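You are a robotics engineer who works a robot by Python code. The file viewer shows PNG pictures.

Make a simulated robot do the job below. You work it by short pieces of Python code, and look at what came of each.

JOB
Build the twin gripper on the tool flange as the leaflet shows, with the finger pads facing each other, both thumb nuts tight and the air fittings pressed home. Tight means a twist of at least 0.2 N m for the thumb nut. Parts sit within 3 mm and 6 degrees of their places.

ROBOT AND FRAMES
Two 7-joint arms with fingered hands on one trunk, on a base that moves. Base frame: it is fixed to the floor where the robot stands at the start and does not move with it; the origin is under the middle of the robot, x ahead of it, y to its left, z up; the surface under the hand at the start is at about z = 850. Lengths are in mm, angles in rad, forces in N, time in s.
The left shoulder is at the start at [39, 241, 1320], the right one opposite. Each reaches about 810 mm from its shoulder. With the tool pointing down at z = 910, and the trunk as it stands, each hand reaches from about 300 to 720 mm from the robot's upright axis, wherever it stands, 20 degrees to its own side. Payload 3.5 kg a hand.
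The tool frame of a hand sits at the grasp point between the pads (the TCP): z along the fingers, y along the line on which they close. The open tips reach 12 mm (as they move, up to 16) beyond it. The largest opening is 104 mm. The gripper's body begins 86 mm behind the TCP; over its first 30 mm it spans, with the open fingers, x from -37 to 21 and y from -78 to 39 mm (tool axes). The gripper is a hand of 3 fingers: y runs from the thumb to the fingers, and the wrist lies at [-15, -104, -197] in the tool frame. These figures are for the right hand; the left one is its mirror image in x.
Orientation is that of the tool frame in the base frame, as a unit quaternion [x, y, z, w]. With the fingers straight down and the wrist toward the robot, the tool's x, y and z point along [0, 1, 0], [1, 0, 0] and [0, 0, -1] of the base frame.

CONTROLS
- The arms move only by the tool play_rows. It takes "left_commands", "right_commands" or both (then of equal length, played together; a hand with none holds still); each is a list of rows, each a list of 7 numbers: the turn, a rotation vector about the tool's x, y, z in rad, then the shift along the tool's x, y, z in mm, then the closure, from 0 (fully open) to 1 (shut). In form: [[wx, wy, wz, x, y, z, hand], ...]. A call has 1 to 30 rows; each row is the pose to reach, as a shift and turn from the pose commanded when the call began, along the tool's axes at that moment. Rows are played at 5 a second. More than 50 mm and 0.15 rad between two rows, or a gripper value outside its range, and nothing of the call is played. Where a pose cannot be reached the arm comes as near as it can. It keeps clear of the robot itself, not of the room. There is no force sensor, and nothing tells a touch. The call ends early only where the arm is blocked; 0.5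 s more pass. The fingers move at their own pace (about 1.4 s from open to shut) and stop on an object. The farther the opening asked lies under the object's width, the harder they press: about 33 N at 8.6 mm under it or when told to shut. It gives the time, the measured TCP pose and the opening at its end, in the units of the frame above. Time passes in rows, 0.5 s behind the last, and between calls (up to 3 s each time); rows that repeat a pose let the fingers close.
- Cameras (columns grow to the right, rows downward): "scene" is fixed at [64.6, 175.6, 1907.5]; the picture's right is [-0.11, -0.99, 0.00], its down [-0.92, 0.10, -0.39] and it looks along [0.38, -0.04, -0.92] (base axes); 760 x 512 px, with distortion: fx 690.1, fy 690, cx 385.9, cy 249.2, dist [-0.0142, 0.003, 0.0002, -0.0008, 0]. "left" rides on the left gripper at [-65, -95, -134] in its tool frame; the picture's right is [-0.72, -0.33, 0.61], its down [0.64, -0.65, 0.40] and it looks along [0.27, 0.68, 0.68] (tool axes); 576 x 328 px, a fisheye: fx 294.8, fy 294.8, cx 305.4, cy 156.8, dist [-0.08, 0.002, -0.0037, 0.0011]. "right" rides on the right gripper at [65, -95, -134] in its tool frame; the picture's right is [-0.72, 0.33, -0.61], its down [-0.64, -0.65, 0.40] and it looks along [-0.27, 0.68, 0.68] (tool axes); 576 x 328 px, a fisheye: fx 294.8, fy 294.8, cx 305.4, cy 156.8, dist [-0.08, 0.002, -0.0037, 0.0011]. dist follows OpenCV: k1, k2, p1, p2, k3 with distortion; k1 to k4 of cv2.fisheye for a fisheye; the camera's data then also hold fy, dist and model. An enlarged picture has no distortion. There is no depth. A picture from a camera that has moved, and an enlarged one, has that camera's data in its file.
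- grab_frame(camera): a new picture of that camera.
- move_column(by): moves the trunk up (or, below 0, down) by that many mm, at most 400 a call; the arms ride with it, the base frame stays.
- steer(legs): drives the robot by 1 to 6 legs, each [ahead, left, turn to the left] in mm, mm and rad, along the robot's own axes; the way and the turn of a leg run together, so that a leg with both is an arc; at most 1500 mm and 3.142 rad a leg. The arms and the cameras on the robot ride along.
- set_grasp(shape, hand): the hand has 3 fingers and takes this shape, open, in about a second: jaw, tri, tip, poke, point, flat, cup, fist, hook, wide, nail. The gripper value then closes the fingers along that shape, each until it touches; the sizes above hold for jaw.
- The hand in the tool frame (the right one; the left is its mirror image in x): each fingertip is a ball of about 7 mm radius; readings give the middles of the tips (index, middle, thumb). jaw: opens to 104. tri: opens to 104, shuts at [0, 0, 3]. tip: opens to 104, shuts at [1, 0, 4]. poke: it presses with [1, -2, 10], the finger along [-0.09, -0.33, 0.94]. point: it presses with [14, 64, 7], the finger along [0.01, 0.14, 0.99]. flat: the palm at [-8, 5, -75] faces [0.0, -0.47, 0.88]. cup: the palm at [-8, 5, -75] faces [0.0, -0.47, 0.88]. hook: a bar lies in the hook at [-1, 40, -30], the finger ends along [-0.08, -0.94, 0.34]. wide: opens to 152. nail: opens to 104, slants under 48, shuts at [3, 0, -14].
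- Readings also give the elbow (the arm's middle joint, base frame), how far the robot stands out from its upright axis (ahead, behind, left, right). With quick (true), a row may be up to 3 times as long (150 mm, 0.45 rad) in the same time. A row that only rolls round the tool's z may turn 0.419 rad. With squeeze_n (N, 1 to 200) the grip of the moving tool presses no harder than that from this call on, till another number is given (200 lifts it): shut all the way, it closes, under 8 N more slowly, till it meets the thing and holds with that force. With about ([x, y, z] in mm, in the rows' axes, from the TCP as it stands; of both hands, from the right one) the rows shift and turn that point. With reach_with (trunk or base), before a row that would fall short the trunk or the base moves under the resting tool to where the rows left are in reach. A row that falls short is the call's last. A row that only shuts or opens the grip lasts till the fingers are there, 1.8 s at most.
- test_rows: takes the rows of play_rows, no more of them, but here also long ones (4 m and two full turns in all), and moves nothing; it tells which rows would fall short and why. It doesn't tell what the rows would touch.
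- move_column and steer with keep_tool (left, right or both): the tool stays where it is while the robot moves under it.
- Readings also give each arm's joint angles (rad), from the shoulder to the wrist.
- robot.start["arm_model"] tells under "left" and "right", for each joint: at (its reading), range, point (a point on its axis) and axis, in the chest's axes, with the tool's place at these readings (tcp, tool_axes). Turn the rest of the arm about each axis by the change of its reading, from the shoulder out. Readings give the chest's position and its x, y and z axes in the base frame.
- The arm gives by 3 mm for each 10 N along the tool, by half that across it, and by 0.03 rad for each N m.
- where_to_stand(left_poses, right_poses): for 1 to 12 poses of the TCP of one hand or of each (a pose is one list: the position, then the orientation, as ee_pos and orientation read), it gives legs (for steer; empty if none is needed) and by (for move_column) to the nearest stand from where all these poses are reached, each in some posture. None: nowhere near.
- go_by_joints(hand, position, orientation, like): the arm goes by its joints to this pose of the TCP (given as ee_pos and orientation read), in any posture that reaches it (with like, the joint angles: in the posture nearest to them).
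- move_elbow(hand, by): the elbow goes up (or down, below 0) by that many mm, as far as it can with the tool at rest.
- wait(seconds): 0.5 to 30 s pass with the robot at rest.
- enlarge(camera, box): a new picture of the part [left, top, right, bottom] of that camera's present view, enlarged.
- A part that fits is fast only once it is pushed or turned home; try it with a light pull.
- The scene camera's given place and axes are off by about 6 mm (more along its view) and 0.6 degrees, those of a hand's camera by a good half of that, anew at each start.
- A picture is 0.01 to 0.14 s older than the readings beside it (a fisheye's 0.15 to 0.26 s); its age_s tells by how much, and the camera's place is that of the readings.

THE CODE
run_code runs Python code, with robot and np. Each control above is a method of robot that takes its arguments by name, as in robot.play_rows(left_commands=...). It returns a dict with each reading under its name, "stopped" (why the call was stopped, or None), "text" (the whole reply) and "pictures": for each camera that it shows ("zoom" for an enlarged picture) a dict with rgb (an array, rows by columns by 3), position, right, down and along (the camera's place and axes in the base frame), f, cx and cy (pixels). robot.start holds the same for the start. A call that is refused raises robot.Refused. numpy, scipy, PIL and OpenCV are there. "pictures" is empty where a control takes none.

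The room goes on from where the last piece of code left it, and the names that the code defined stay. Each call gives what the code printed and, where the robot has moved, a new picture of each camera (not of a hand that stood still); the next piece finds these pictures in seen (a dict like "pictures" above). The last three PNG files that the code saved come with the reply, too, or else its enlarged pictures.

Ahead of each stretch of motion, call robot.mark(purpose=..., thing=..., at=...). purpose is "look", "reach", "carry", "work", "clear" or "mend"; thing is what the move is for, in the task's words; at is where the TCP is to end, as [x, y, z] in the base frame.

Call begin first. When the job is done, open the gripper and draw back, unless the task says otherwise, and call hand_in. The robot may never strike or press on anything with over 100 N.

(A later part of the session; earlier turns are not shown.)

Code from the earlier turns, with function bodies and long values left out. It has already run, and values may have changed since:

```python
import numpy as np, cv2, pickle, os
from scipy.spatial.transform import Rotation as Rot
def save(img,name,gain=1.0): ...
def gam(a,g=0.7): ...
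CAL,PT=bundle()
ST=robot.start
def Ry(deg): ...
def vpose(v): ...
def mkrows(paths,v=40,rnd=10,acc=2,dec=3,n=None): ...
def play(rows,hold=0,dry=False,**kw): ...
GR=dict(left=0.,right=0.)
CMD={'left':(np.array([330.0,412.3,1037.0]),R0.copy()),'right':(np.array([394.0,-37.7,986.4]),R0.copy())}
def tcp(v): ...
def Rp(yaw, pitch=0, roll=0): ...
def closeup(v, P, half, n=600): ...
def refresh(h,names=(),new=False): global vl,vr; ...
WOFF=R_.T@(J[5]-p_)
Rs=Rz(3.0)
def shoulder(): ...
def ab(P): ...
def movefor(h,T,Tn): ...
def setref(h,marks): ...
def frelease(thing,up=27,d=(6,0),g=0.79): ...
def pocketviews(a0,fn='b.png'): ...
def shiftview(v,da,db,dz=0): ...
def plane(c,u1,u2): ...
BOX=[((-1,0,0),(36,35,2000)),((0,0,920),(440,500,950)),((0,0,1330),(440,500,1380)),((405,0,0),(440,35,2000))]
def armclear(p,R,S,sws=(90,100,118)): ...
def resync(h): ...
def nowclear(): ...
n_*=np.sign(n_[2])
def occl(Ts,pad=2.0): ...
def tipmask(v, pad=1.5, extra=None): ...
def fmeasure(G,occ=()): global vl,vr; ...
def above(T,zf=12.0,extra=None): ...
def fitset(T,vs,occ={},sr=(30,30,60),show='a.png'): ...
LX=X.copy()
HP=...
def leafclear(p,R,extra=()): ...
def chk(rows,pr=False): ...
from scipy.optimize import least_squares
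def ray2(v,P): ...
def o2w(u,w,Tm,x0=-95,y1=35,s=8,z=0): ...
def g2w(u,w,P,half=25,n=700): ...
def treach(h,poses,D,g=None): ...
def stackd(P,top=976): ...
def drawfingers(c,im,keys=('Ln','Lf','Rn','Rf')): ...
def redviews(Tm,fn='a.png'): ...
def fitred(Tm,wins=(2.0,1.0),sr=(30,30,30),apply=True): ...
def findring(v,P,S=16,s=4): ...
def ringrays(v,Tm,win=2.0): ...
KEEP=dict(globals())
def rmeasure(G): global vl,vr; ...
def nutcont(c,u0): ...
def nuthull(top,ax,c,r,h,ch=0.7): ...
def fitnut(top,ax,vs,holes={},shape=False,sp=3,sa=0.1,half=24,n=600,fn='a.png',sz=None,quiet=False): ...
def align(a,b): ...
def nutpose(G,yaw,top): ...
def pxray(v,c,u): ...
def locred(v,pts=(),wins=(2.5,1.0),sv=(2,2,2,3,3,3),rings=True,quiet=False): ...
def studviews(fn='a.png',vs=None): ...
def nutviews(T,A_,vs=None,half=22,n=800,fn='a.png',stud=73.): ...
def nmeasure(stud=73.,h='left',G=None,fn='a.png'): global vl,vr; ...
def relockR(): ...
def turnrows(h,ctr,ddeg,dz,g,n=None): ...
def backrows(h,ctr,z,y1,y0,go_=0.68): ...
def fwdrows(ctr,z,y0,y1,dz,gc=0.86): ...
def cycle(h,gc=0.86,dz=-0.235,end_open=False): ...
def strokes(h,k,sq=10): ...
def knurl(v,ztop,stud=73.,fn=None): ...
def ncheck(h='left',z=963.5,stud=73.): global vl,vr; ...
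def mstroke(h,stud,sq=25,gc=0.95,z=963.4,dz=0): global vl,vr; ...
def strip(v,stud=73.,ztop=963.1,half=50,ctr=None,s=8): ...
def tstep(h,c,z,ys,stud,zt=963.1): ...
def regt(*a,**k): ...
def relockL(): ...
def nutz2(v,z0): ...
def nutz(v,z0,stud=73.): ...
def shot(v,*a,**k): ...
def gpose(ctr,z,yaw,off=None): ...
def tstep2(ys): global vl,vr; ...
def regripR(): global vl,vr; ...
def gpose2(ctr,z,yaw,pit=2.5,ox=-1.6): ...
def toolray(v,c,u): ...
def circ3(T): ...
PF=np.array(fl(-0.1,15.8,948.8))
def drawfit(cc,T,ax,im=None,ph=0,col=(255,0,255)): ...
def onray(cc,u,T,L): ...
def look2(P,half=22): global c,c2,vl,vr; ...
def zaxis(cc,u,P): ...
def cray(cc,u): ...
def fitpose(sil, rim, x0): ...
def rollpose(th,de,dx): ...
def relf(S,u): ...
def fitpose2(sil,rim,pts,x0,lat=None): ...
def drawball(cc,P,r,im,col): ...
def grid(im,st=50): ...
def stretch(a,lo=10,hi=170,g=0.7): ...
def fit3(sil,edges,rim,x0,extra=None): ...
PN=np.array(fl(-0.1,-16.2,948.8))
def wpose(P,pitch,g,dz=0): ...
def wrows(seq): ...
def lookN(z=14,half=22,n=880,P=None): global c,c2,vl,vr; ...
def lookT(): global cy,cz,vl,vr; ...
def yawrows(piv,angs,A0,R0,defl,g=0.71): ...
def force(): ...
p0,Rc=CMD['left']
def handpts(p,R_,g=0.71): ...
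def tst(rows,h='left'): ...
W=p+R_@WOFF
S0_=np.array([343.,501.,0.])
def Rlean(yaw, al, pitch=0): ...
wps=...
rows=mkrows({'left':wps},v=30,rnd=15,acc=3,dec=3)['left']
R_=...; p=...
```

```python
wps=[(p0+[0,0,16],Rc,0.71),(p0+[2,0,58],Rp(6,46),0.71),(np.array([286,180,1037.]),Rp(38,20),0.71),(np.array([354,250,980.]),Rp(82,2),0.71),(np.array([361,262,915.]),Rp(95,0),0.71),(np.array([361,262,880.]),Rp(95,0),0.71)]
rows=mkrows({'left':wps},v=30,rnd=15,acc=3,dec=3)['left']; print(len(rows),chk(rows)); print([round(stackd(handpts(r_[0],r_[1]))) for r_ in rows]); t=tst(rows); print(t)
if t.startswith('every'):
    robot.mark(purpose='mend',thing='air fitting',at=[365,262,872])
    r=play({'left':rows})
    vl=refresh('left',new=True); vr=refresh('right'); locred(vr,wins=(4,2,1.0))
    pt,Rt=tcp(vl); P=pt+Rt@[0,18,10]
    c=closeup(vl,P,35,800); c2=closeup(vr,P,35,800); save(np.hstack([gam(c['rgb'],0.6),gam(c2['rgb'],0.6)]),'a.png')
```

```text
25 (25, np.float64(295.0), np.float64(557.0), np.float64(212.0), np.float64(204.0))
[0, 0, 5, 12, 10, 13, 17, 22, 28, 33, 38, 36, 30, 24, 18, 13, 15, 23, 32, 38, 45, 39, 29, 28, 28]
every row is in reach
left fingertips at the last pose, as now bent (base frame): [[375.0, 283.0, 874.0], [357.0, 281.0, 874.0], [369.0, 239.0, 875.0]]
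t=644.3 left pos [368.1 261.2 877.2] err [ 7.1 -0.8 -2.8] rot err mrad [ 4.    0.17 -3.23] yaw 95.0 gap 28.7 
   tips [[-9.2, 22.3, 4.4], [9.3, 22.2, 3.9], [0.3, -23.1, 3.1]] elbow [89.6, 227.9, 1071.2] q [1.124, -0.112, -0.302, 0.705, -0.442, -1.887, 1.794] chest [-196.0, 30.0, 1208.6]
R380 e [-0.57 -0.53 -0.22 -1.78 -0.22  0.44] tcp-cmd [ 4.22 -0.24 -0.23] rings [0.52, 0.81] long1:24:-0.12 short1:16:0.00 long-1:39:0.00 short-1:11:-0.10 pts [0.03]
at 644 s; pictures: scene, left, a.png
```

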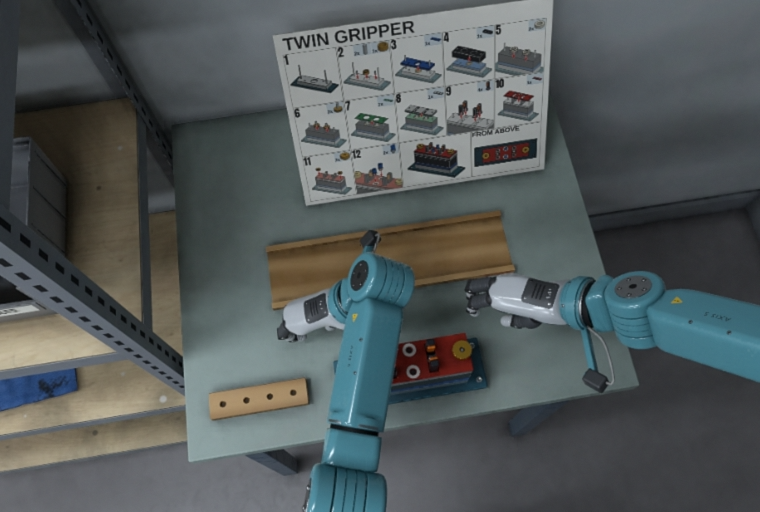

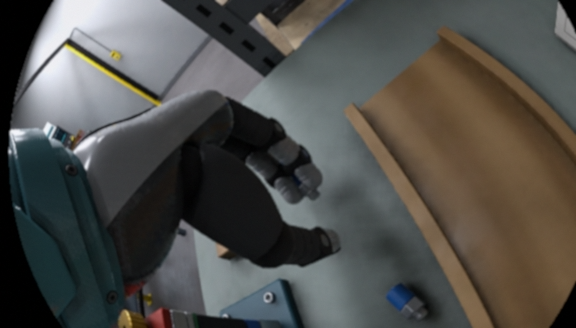

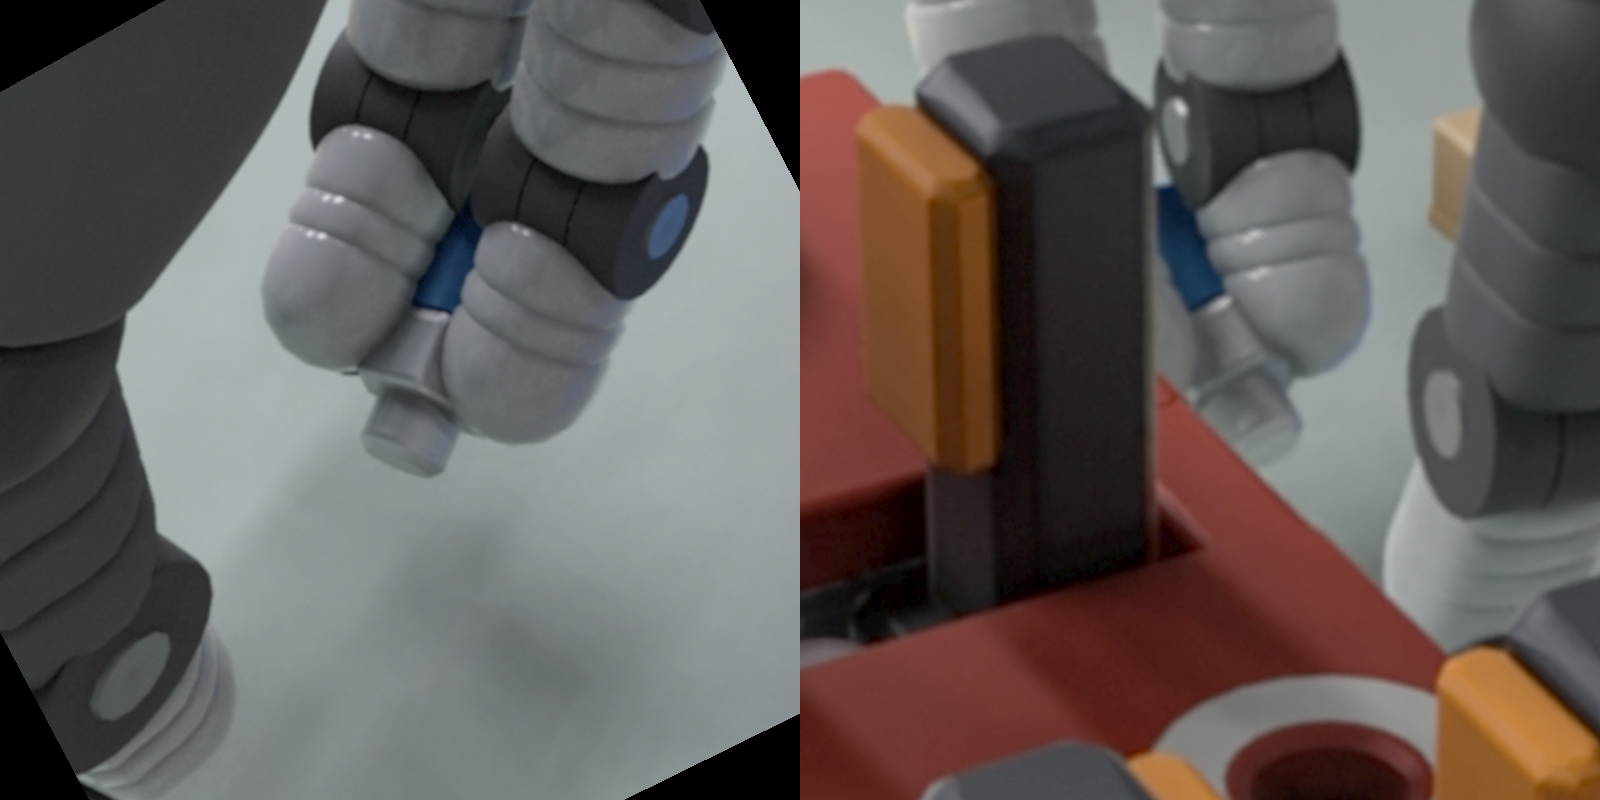

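```python
p0,Rc=CMD['left']
r=play({'left':[(p0+[0,0,-3.5],Rc,0.71),(p0+[0,0,-6],Rc,0.71)]})
r=robot.set_grasp(shape='tip',hand='left'); print(r['text'][:900])
for k_,v_ in r.items():
    if k_ not in('pictures','text'): ST[k_]=v_
GR['left']=0.0
vl=refresh('left',new=True)
pt,Rt=tcp(vl); P=pt+Rt@[0,18,10]
c=closeup(vl,P,70,900); save(gam(c['rgb'],0.6),'a.png')
```

```text
t=645.1 left pos [366.8 262.8 872.1] err [ 5.8  0.8 -1.9] rot err mrad [ 4.08 -1.82 -5.23] yaw 95.0 gap 28.7 
   tips [[-9.2, 22.3, 4.4], [9.3, 22.2, 3.9], [0.3, -23.1, 3.1]] elbow [93.0, 233.8, 1068.8] q [1.129, -0.093, -0.358, 0.688, -0.377, -1.878, 1.824] chest [-195.4, 30.1, 1208.0]
time: 646.0
left_ee_pos: [366.7, 262.4, 872.4]
left_orientation: [-0.041, 0.999, 0.001, 0.001]
left_finger_gap: 98.7
left_shape: tip
left_fingertips: [[-0.9, 57.9, 3.8], [9.3, -2.4, -42.8], [0.1, -57.6, 1.7]]
left_joint angles: [1.129, -0.093, -0.358, 0.688, -0.377, -1.878, 1.822]
left_elbow: [93.0, 233.8, 1068.8]
right_ee_pos: [325.0, 4.7, 997.5]
right_orientation: [0.257, 0.958, 0.124, 0.033]
right_finger_gap: 31.0
right_shape: tri
right_fingertips: [[7.5, 23.5, 4.7], [-8.5, 22.9, 4.3], [-0.2, -24.6, 3.4]]
right_joint angles: [2.22, 0.262, -2.567, 1.59, 0.899, 0.208, 1.187]
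right_elbow: [90.2, -272.1, 1336.5]
trunk travel left (down, up): [-304.0, 450.0]
robot x, y, heading: [-241.5, 27.6, -0.0]
stands out: [700.0, 240.0, 300.0, 374.0]
chest position: [-195.5, 29.9, 1208.1]
chest axes: [[0.9922, -0.002, -0.1246], [0.0021, 1.0, 0.0], [0.1246, -0.0002, 0.9922]]
at 646 s; pictures: scene, left, a.png
```

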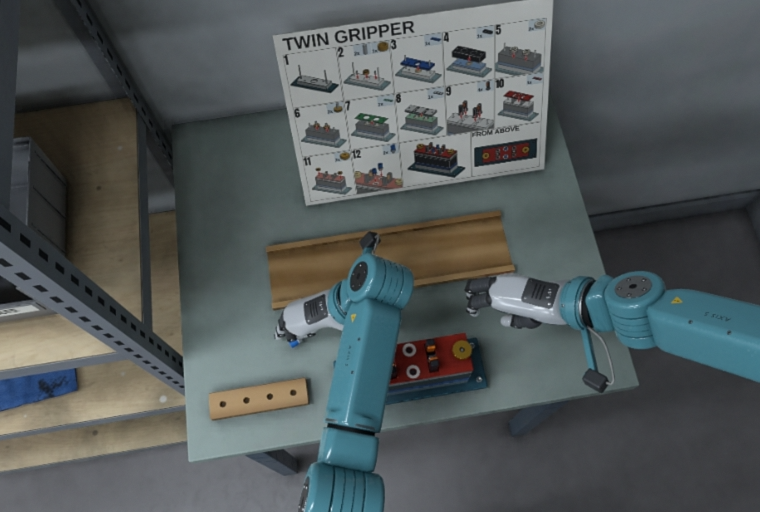

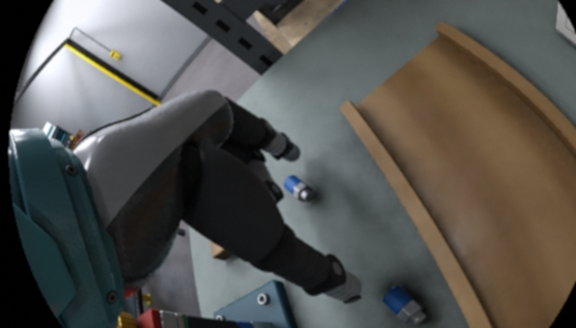

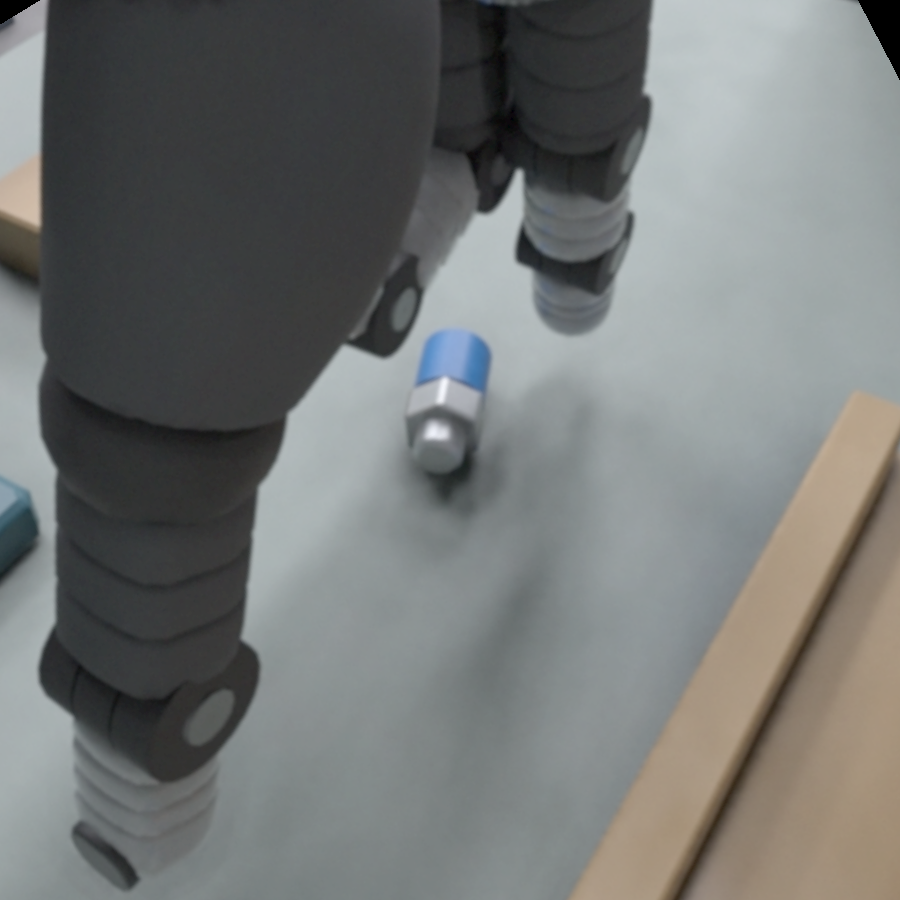

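```python
vl=refresh('left')
G1=np.array([352,292,856.]); G2=np.array([395,172,856.])
c=closeup(vl,G1,24,700); cb=closeup(vl,G2,24,700)
save(np.hstack([grid(stretch(c['rgb'],5,220)),grid(stretch(cb['rgb'],5,220))]),'a.png')
z=robot.enlarge(camera='scene',box=[262,318,338,369])['pictures']['zoom']; save(grid(gam(z['rgb'],0.7)),'z.png')
print(vpose(vl)[0], {k:PT[k] for k in PT if 'scr' in k})
```

```text
[ 440.95  167.18 1006.4 ] {'scr1': array([304.01, 226.32, 861.85]), 'scr2': array([250.1 , 223.61, 861.9 ]), 'scr3': array([314.84,  20.45, 862.38]), 'scr4': array([260.69,  17.36, 862.  ])}
at 646 s; pictures: a.png, z.png
```

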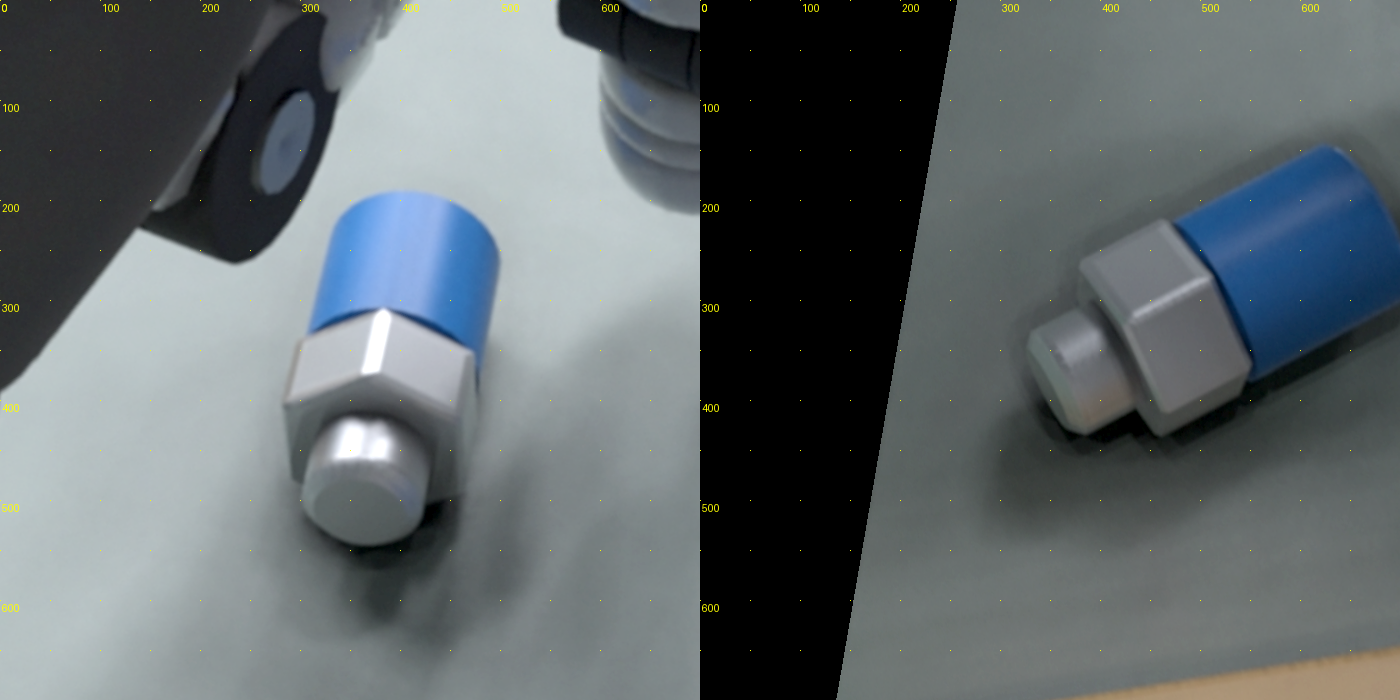

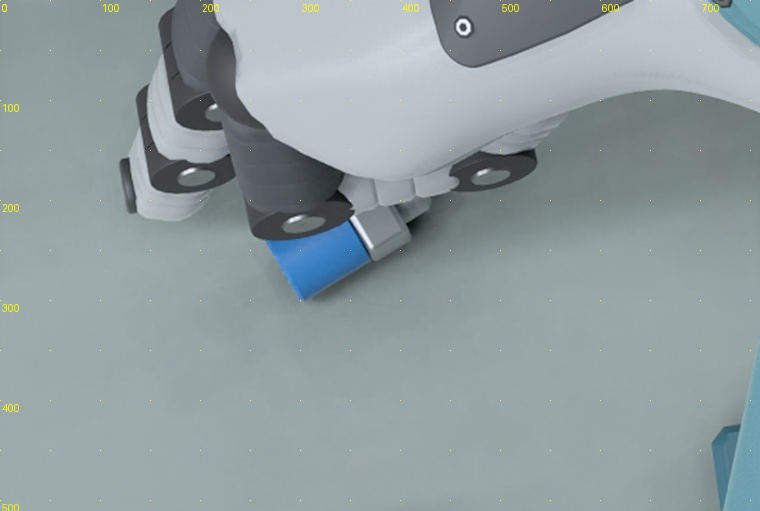

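```python
def fitlying(sil,rim,x0,zax=856.2):
    def fr(x):
        u=np.array([np.cos(np.radians(x[2])),np.sin(np.radians(x[2])),0]); return np.array([x[0],x[1],zax]),u,np.array([0,0,1.]),np.cross([0,0,1.],u)
    def f(x):
        S,u,n,l=fr(x); r=[]; t=np.linspace(0,2*np.pi,1440)
        for cc,px,rad in sil:
            o,d=cray(cc,px); m=np.cross(d,u); m/=np.linalg.norm(m); r.append(abs((o-S)@m)-rad)
        for cc,px,s,rad in rim:
            o,d=cray(cc,px); Q=S+s*u+rad*(np.cos(t)[:,None]*n+np.sin(t)[:,None]*l); r.append(np.linalg.norm(np.cross(Q-o,d),axis=1).min())
        return np.array(r)
    q=least_squares(f,np.array(x0,float),diff_step=1e-4); S,u,_,_=fr(q.x); print(q.x.round(2),q.fun.round(2)); return S,u
SA,uA=fitlying([(c,(311,322),6),(c,(331,232),6),(c,(499,268),6),(c,(484,365),6)],[(c,(410,191),25.3,5.9),(c,(364,497),0,0.001),(c,(364,546),0,3.4)],[360,280,115])
SB,uB=fitlying([(cb,(478,218),6),(cb,(618,147),6),(cb,(558,378),6),(cb,(698,305),6)],[(cb,(677,190),25.3,5.9),(cb,(328,358),0,3.4),(cb,(365,420),0,3.4),(cb,(528,297),12,5.9)],[398,170,111])
print(SA,SA+25.5*uA,SB,SB+25.5*uB)
save(np.hstack([drawfit(c,SA+25.5*uA,-uA),drawfit(cb,SB+25.5*uB,-uB)]),'a.png')
for P in (PT['scr1'],):
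    cs=closeup(vl,P,10,400); save(grid(gam(cs['rgb'])),'b.png')
```

```text
[361.33 280.44 116.85] [0.06 0.11 0.04 0.15 0.47 0.67 0.24]
[397.62 171.81 112.6 ] [0.2  0.12 0.12 0.2  0.31 0.21 0.06 0.45]
[361.33 280.44 856.2 ] [349.81 303.19 856.2 ] [397.62 171.81 856.2 ] [387.82 195.35 856.2 ]
at 646 s; pictures: a.png, b.png
```

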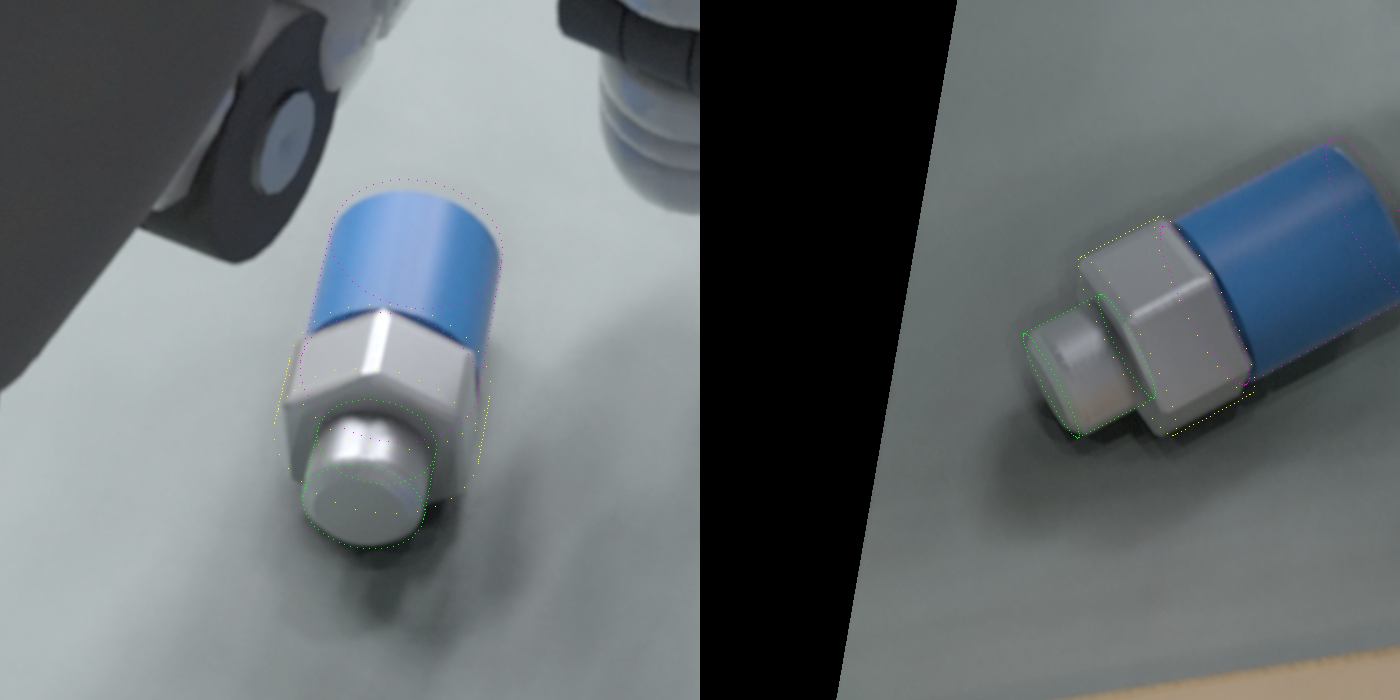

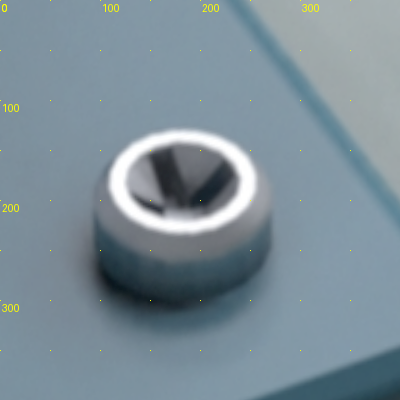

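```python
def caps_tip(gap):
    o=gap/2+7
    # (p0,p1,r) capsules and (centre,r,halfwidth) joint drums, tool frame of the left hand
    C=[((-0.5,o,3.5),(-0.5,o+8.5,-9),7),((-0.5,o+8.5,-9),(-0.5,o+24,-28),8),((0,-o,2.7),(0,-o-10.5,-16.5),7.5),((0,-o-10.5,-16.5),(0,-o-26,-48),10.5),((9.3,-2,-43),(9.3,12,-32),8),((9.3,12,-32),(9.3,38,-38),9)]
    D=[((-0.5,o+8.5,-9),8,8.5),((0,-o-10.5,-16.5),9.5,10.5)]
    P=[];Rr=[]
    for a,b,r_ in C:
        for t in np.linspace(0,1,9): P.append(np.array(a)+(np.array(b)-a)*t); Rr.append(r_)
    for cc,r_,hw in D:
        for x in (-hw,0,hw):
            for t in np.linspace(0,2*np.pi,16,endpoint=False): P.append(np.array(cc)+[x,r_*np.cos(t),r_*np.sin(t)]); Rr.append(0)
    return np.array(P),np.array(Rr)
def portclear(P0,R_,h,gap,other=None):
    P,Rr=caps_tip(gap); W=P0+[0,0,h]+(P-[0,0,3.1])@R_.T; Q=np.array([ab(x) for x in W]); z=Q[:,2]-948.8
    d=np.c_[np.abs(np.abs(Q[:,0])-30)-5.6,np.abs(np.abs(Q[:,1])-11.8)-7.8,z-26.5]; dp=(np.linalg.norm(np.maximum(d,0),axis=1)+np.minimum(d.max(1),0)-Rr).min()
    do=99
    if other is not None:
        d=np.c_[np.linalg.norm((W-other)[:,:2],axis=1)-6,z-20]; do=(np.linalg.norm(np.maximum(d,0),axis=1)+np.minimum(d.max(1),0)-Rr).min()
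    return round(dp,1),round(do,1)
for nm,P0,oth in (('far',PF,PN),('near',PN,PF)):
    print(nm)
    for be in (0,27,32):
        print(' ',be,' '.join(f"{ya}:{portclear(P0,Rlean(3+ya,-be),14.5,11,oth)[0]}/{portclear(P0,Rlean(3+ya,-be),14.5,17,oth)[0]}|{portclear(P0,Rlean(3+ya,-be),14.5,11,oth)[1]}/{portclear(P0,Rlean(3+ya,-be),14.5,17,oth)[1]}" for ya in (-40,-30,-20,-10,0,10,20,30)))
```

```text
far
  0 -40:1.7/0.4|6.2/6.2 -30:1.0/0.6|4.8/4.6 -20:4.5/3.5|3.9/2.0 -10:9.0/8.5|2.4/0.1 0:13.8/13.8|1.9/-0.6 10:8.9/8.4|2.4/0.1 20:4.4/3.4|3.9/2.0 30:1.0/0.4|4.8/4.6
  27 -40:1.3/0.2|0.7/0.7 -30:3.0/4.2|-0.9/-1.3 -20:6.4/8.1|-0.6/-1.2 -10:8.5/8.7|1.0/-1.6 0:5.8/5.8|2.1/-0.5 10:1.0/0.7|4.1/1.6 20:-2.1/-2.5|6.4/4.4 30:-2.1/-3.7|8.6/6.8
  32 -40:-0.2/-0.6|0.3/0.3 -30:2.1/3.5|-1.9/-2.5 -20:5.6/7.5|-1.0/-1.9 -10:6.6/6.8|0.7/-1.9 0:3.8/3.8|2.2/-0.4 10:-0.3/-0.8|4.4/1.9 20:-2.8/-3.9|6.8/4.6 30:-3.8/-4.8|8.7/6.8
near
  0 -40:1.4/-0.3|6.6/6.6 -30:2.0/0.5|2.3/2.1 -20:5.9/4.9|0.7/-0.8 -10:10.4/9.8|0.9/-0.8 0:15.2/15.2|0.3/-1.6 10:11.6/11.1|0.7/-1.0 20:7.1/6.1|0.3/-0.8 30:3.1/1.6|1.4/1.0
  27 -40:-4.2/-4.1|9.9/9.5 -30:-2.1/-3.7|6.1/5.6 -20:0.1/-0.7|3.4/2.4 -10:3.5/3.1|2.8/1.3 0:7.3/7.3|0.3/-1.6 10:7.9/10.3|-1.2/-2.7 20:4.1/6.1|-2.6/-3.8 30:1.9/2.0|-1.5/-1.1
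  32 -40:-5.5/-5.2|10.6/9.7 -30:-3.0/-4.9|6.9/6.4 -20:-1.5/-2.3|4.1/3.0 -10:1.7/1.3|3.1/1.6 0:5.7/5.7|0.3/-1.6 10:7.2/9.8|-1.6/-3.2 20:3.1/5.6|-2.6/-4.8 30:0.8/1.3|-2.4/-2.1
at 646 s; pictures: none, as the robot has not moved
```

```python
AL=60
def pickpose(S,u,s=20.0,h=8.2,skew=0,al=None):
    ya=np.degrees(np.arctan2(u[1],u[0]))-90+skew; R_=Rlean(ya,AL if al is None else al); P=S+s*u; P[2]=850+h
    return P-R_@[-0.3,0,3.1],R_
off=np.array([5.3,-0.3,-1.9])
pA,RA=pickpose(SA,uA); print(pA,RA.round(2))
p0,Rc=CMD['left']
def hp2(p,R_,g):
    gap=104*(1-g); P,Rr=caps_tip(gap); B=np.array([(x,y,z) for x in (-21,37) for y in (-78,39) for z in (-86,-116)]+[(-65+a,-95+b,-134+c_) for a in (-25,25) for b in (-25,25) for c_ in (-25,25)]+[(15+a,-104+b,-197) for a in (-45,45) for b in (-45,45)],float)
    W=p+off+np.r_[P,B]@R_.T; return W,np.r_[Rr,np.zeros(len(B))]
def clr(rows):
    o=[]
    for p,R_,g_ in rows:
        W,Rr=hp2(p,R_,g_); Q=np.array([ab(x) for x in W]); d=np.c_[np.abs(Q[:,0])-85,np.abs(Q[:,1])-28,Q[:,2]-np.where(np.abs(Q[:,0])<40,976,964)]
        ds=(np.linalg.norm(np.maximum(d,0),axis=1)-Rr).min(); dt=(W[:,2]-850-Rr).min()
        d=np.c_[np.abs(W[:,0]-270)-24,np.abs(W[:,1]-357)-78,W[:,2]-863.5]; dh=(np.linalg.norm(np.maximum(d,0),axis=1)-Rr).min()
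        o.append((round(ds),round(dt),round(dh)))
    return o
hov=pA-off+[0,0,20]
wps=[(p0+[-1,2,18],Rp(92,0),0.35),(np.array([352,285,915.]),Rlean(60,25),0.68),(hov+[0,0,16],RA,0.72),(hov,RA,0.72)]
rows=mkrows({'left':wps},v=25,rnd=10,acc=3,dec=3)['left']; print(len(rows),chk(rows)); print(clr(rows)); print(clr([(pA-off,RA,0.72)])); t=tst(rows); print(t)
```

```text
[351.01 300.81 859.49] [[-0.23  0.89  0.39]
 [ 0.45  0.45 -0.77]
 [-0.87  0.   -0.5 ]]
23 (23, np.float64(391.0), np.float64(556.0), np.float64(136.0), np.float64(203.0))
[(28, 15, 61), (25, 25, 65), (21, 31, 69), (16, 34, 71), (16, 36, 73), (16, 39, 73), (19, 42, 70), (22, 45, 68), (25, 48, 66), (30, 51, 65), (35, 52, 64), (41, 51, 61), (47, 49, 57), (53, 47, 54), (57, 45, 50), (60, 44, 47), (64, 42, 44), (68, 41, 41), (71, 39, 38), (75, 38, 35), (77, 33, 29), (78, 24, 22), (78, 21, 19)]
[(78, 1, 5)]
every row is in reach
left fingertips at the last pose, as now bent (base frame): [[405.0, 324.0, 879.0], [330.0, 337.0, 894.0], [301.0, 273.0, 878.0]]
at 646 s; pictures: scene
```

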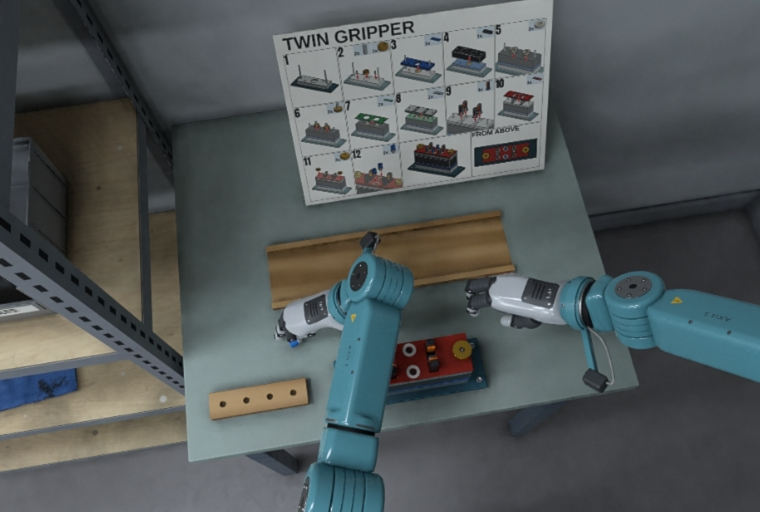

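```python
wps=[(p0+[-1,2,20],Rp(91,0),0.05),(np.array([352,285,915.]),Rlean(60,25),0.68),(hov+[0,0,14],RA,0.72),(hov,RA,0.72)]
rows=mkrows({'left':wps},v=25,rnd=10,acc=3,dec=3)['left']; print(len(rows),np.min(clr(rows),0))
robot.mark(purpose='mend',thing='air fitting',at=list(map(float,pA)))
r=play({'left':rows})
vl=refresh('left',new=True); pt,Rt=tcp(vl); print(pt-CMD['left'][0])
c=closeup(vl,SA+15*uA+[0,0,8],45,900)
im=drawfit(c,SA+25.5*uA,-uA)
for tp,col in zip(ST['left_fingertips'],((255,0,0),(0,255,255),(255,255,0))): im=drawball(c,pt+Rt@np.array(tp),7,im,col)
save(grid(im),'a.png')
```

```text
23 [17 15 19]
t=651.0 left pos [352.2 301.  879.6] err [ 6.49 -0.11 -1.79] rot err mrad [ 7.85 -4.65 -0.31] yaw 26.8 gap 28.8 
   tips [[-0.1, 21.3, 4.7], [9.2, -3.5, -46.6], [-0.3, -22.9, 2.9]] elbow [-100.4, 456.1, 978.9] q [0.333, 0.684, -0.284, 1.567, 1.054, -0.461, 0.852] chest [-197.1, 29.4, 1210.8]
[ 5.7   0.37 -3.01]
at 651 s; pictures: scene, left, a.png
```

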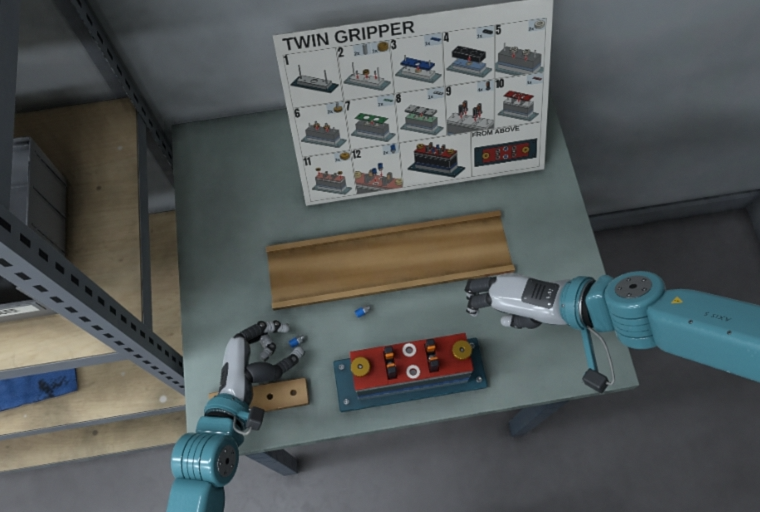

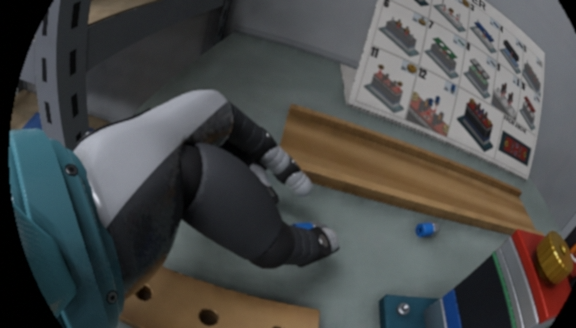

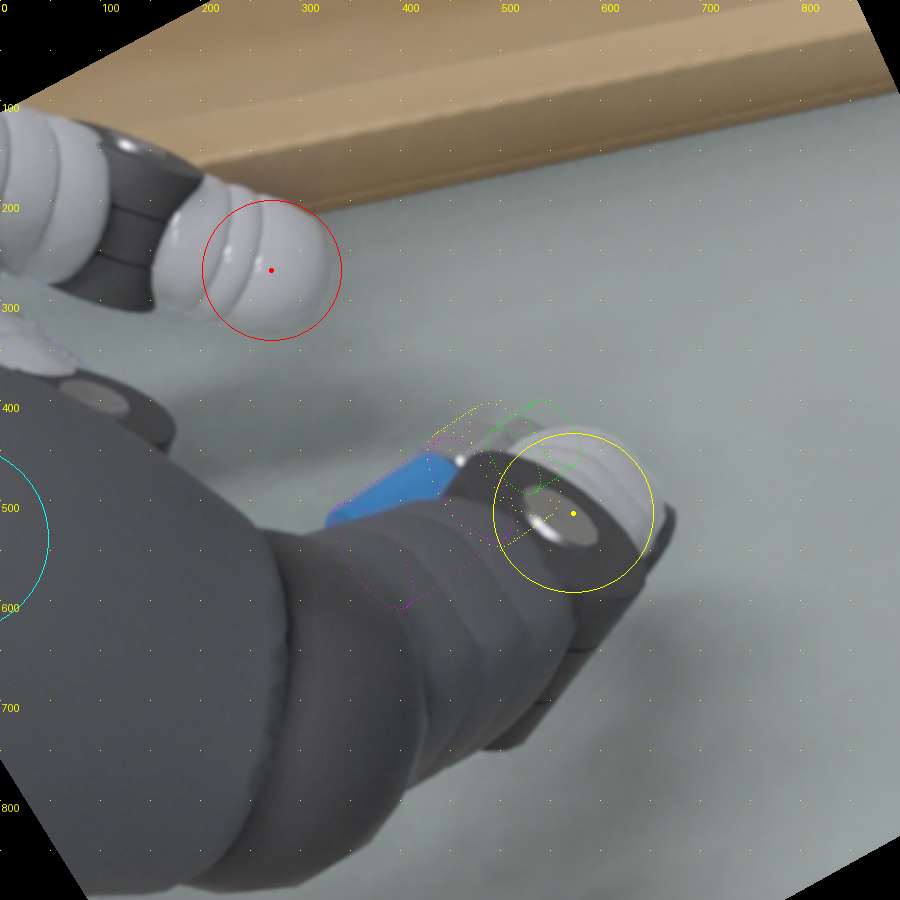

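```python
zs=robot.enlarge(camera='scene',box=[255,315,330,366])['pictures']['zoom']
def onzp(cc,u,z):
    o,d=cray(cc,u); return o+d*(z-o[2])/d[2]
im=drawfit(zs,SA+25.5*uA,-uA)
for tp,col in zip(ST['left_fingertips'],((255,0,0),(0,255,255),(255,255,0))): im=drawball(zs,pt+Rt@np.array(tp),7,im,col)
save(grid(im),'z.png')
cs=closeup(vl,PT['scr1'],10,400); cb=closeup(vl,SB+13*uB,20,400)
save(np.hstack([grid(gam(cs['rgb'])),drawfit(cb,SB+25.5*uB,-uB)]),'b.png')
```

```text
at 651 s; pictures: z.png, b.png
```

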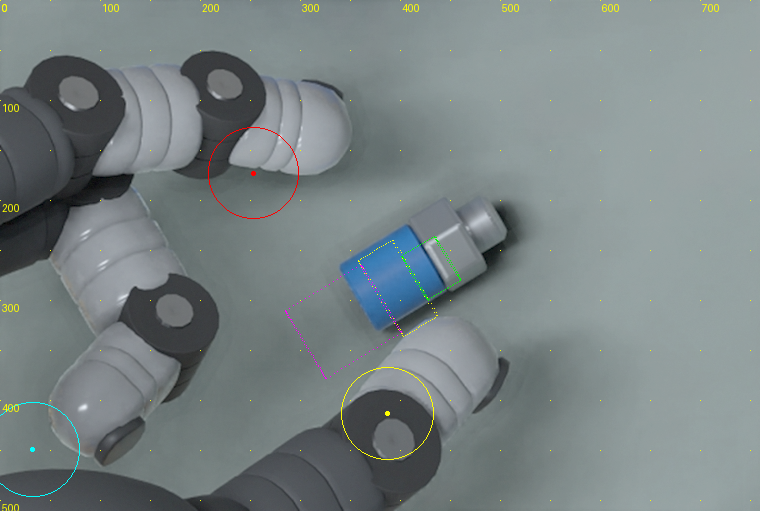

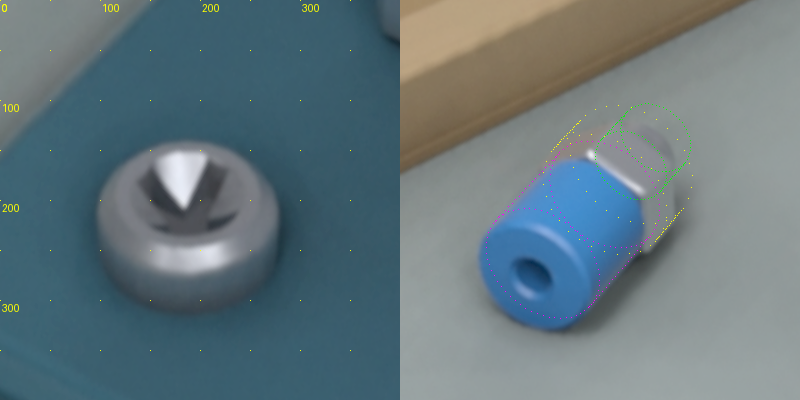

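```python
p0,Rc=CMD['left']
rows=mkrows({'left':[(p0+[-0.9,0.1,-19.2],Rc,0.76)]},v=9,acc=2,dec=2)['left']; rows=[(p,R_,0.76) for p,R_,g_ in rows]
r=play({'left':rows})
def lookpick(S,u,box):
    global vl,c,zs,pt,Rt
    vl=refresh('left',new=True); pt,Rt=tcp(vl); print(pt,pt-CMD['left'][0])
    c=closeup(vl,S+15*u,30,700); im=drawfit(c,S+25.5*u,-u)
    for tp,col in zip(ST['left_fingertips'],((255,0,0),(0,255,255),(255,255,0))): im=drawball(c,pt+Rt@np.array(tp),7,im,col)
    zs=robot.enlarge(camera='scene',box=box)['pictures']['zoom']
    save(grid(im),'a.png'); save(grid(gam(zs['rgb'])),'z.png')
lookpick(SA,uA,[255,315,330,366])
```

```text
t=652.3 left pos [352.1 301.2 859.6] err [ 7.29 -0.01 -2.59] rot err mrad [ 7.85 -4.65 -0.31] yaw 26.8 gap 27.1 
   tips [[0.2, 19.5, 3.7], [9.1, -3.8, -47.4], [-1.0, -20.0, 2.0]] elbow [-96.7, 451.5, 978.5] q [0.34, 0.674, -0.321, 1.504, 1.119, -0.407, 0.773] chest [-197.1, 29.4, 1210.8]
[352.06 300.73 858.36] [ 7.25 -0.48 -3.83]
at 652 s; pictures: scene, left, a.png, z.png
```

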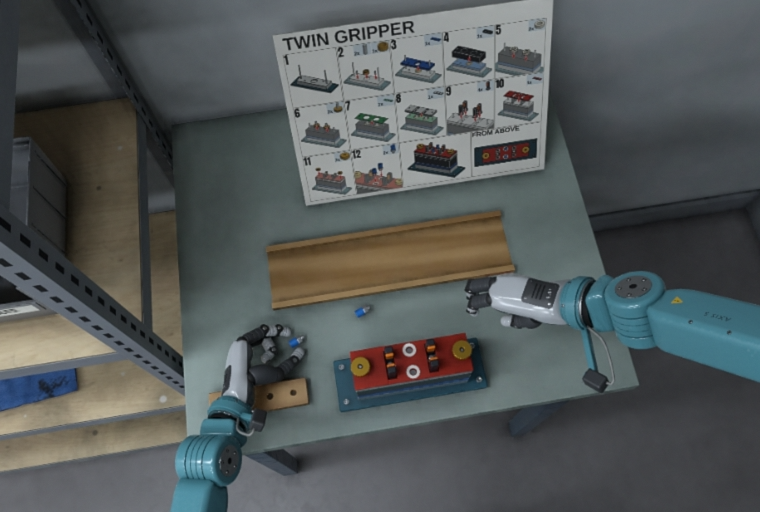

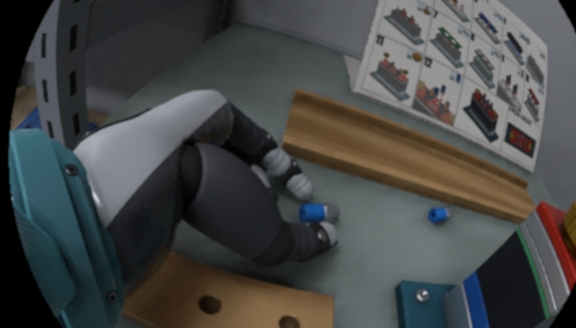

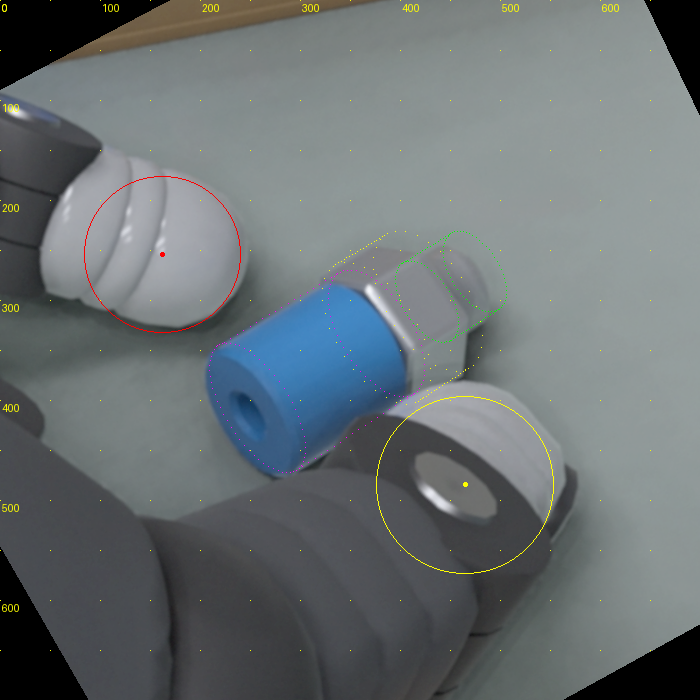

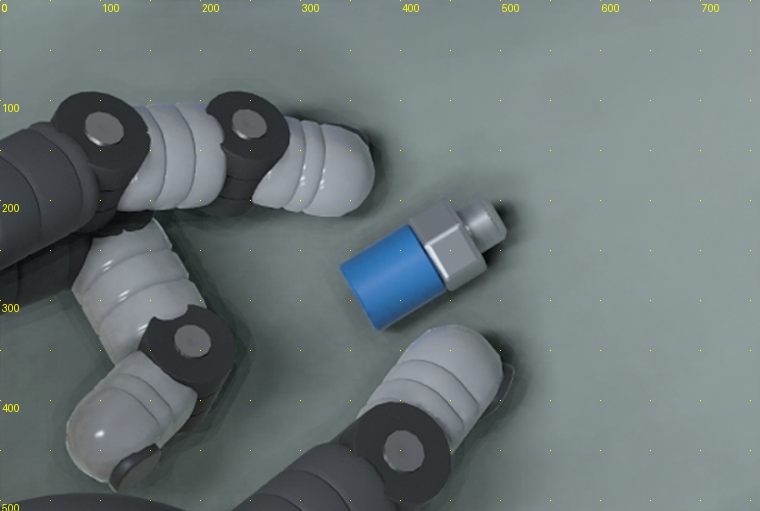

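```python
p0,Rc=CMD['left']
r=play({'left':[(p0,Rc,0.94)]},hold=1,squeeze_n=7)
lookpick(SA,uA,[255,315,330,366])
```

```text
t=654.1 left pos [352.  301.3 859.3] err [ 7.19  0.09 -2.89] rot err mrad [ 7.85 -4.65 -0.31] yaw 26.8 gap 15.8 
   tips [[-1.3, 12.0, 3.5], [8.1, -2.9, -55.4], [-2.4, -12.5, 2.0]] elbow [-96.7, 451.5, 978.5] q [0.34, 0.674, -0.321, 1.504, 1.117, -0.407, 0.775] chest [-197.1, 29.4, 1210.8]
[352.03 300.84 858.11] [ 7.22 -0.37 -4.08]
at 654 s; pictures: scene, left, a.png, z.png
```

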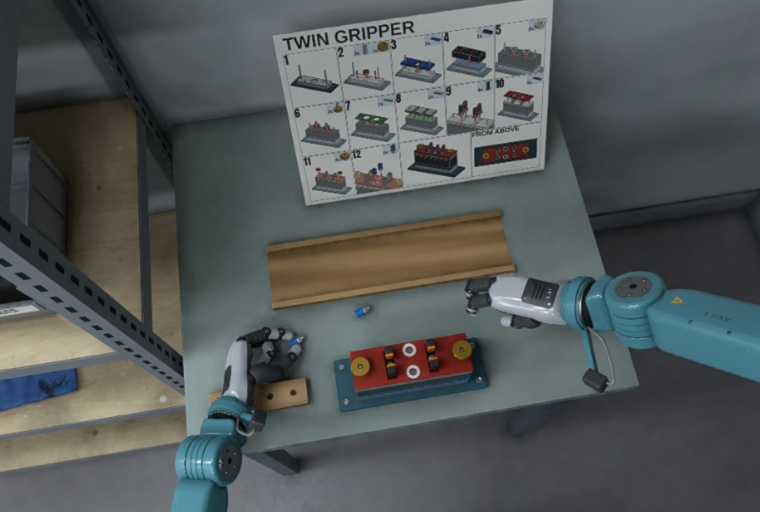

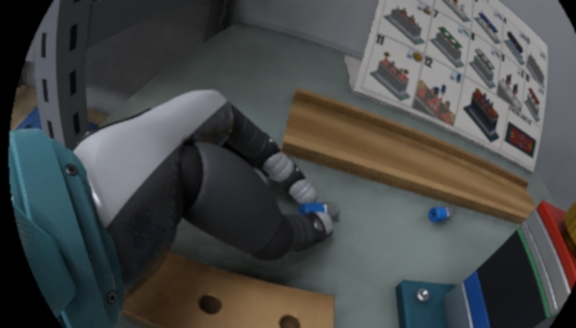

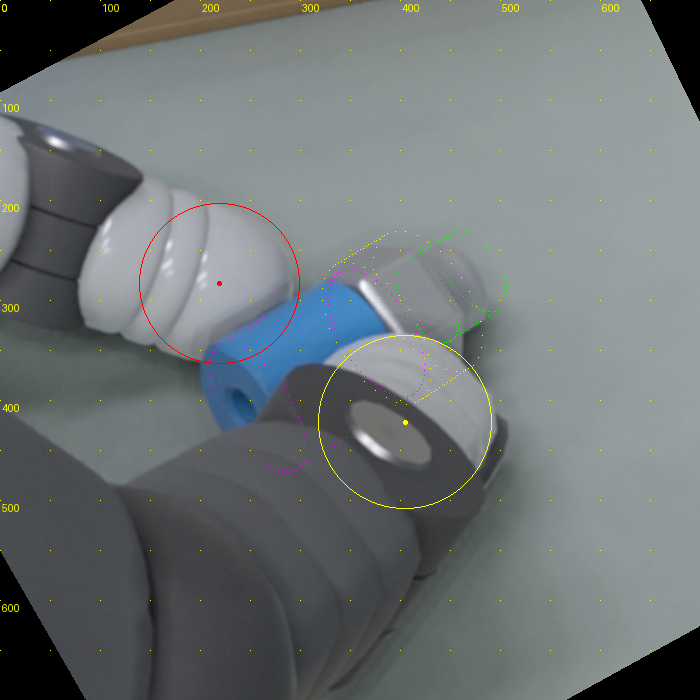

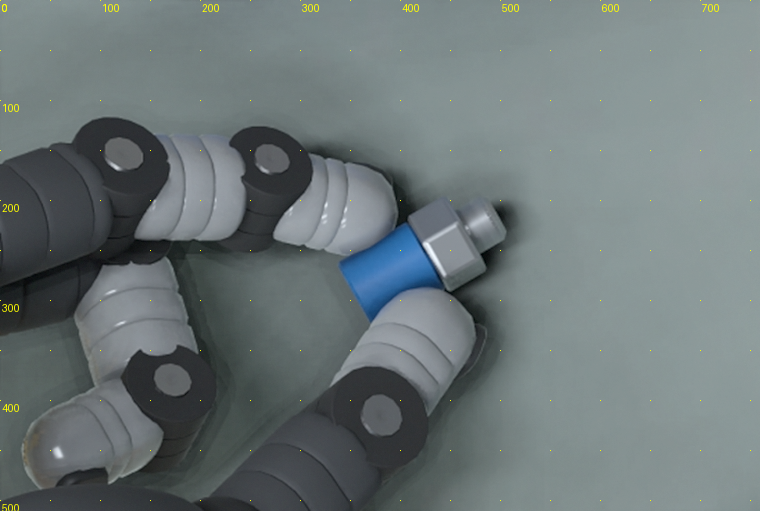

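```python
p0,Rc=CMD['left']
robot.mark(purpose='carry',thing='air fitting',at=list(map(float,PF+[0,0,16])))
rows=mkrows({'left':[(p0+[0,0,25],Rc,0.94)]},v=9,acc=2,dec=1)['left']
r=play({'left':rows})
vl=refresh('left',new=True); pt,Rt=tcp(vl)
c=closeup(vl,pt+Rt@[-2,0,5],25,800); save(grid(gam(c['rgb'],0.6)),'a.png')
zs=robot.enlarge(camera='scene',box=[255,310,330,361])['pictures']['zoom']; save(grid(gam(zs['rgb'])),'z.png')
```

```text
t=655.6 left pos [351.6 301.4 885.5] err [ 6.79  0.19 -1.69] rot err mrad [ 8.76 -3.18 -0.84] yaw 26.8 gap 10.9 
   tips [[-0.9, 9.7, 2.9], [7.8, -1.4, -59.0], [0.1, -11.3, 1.5]] elbow [-102.2, 455.6, 980.0] q [0.335, 0.686, -0.274, 1.583, 1.037, -0.48, 0.873] chest [-197.0, 29.4, 1210.8]
at 656 s; pictures: scene, left, a.png, z.png
```

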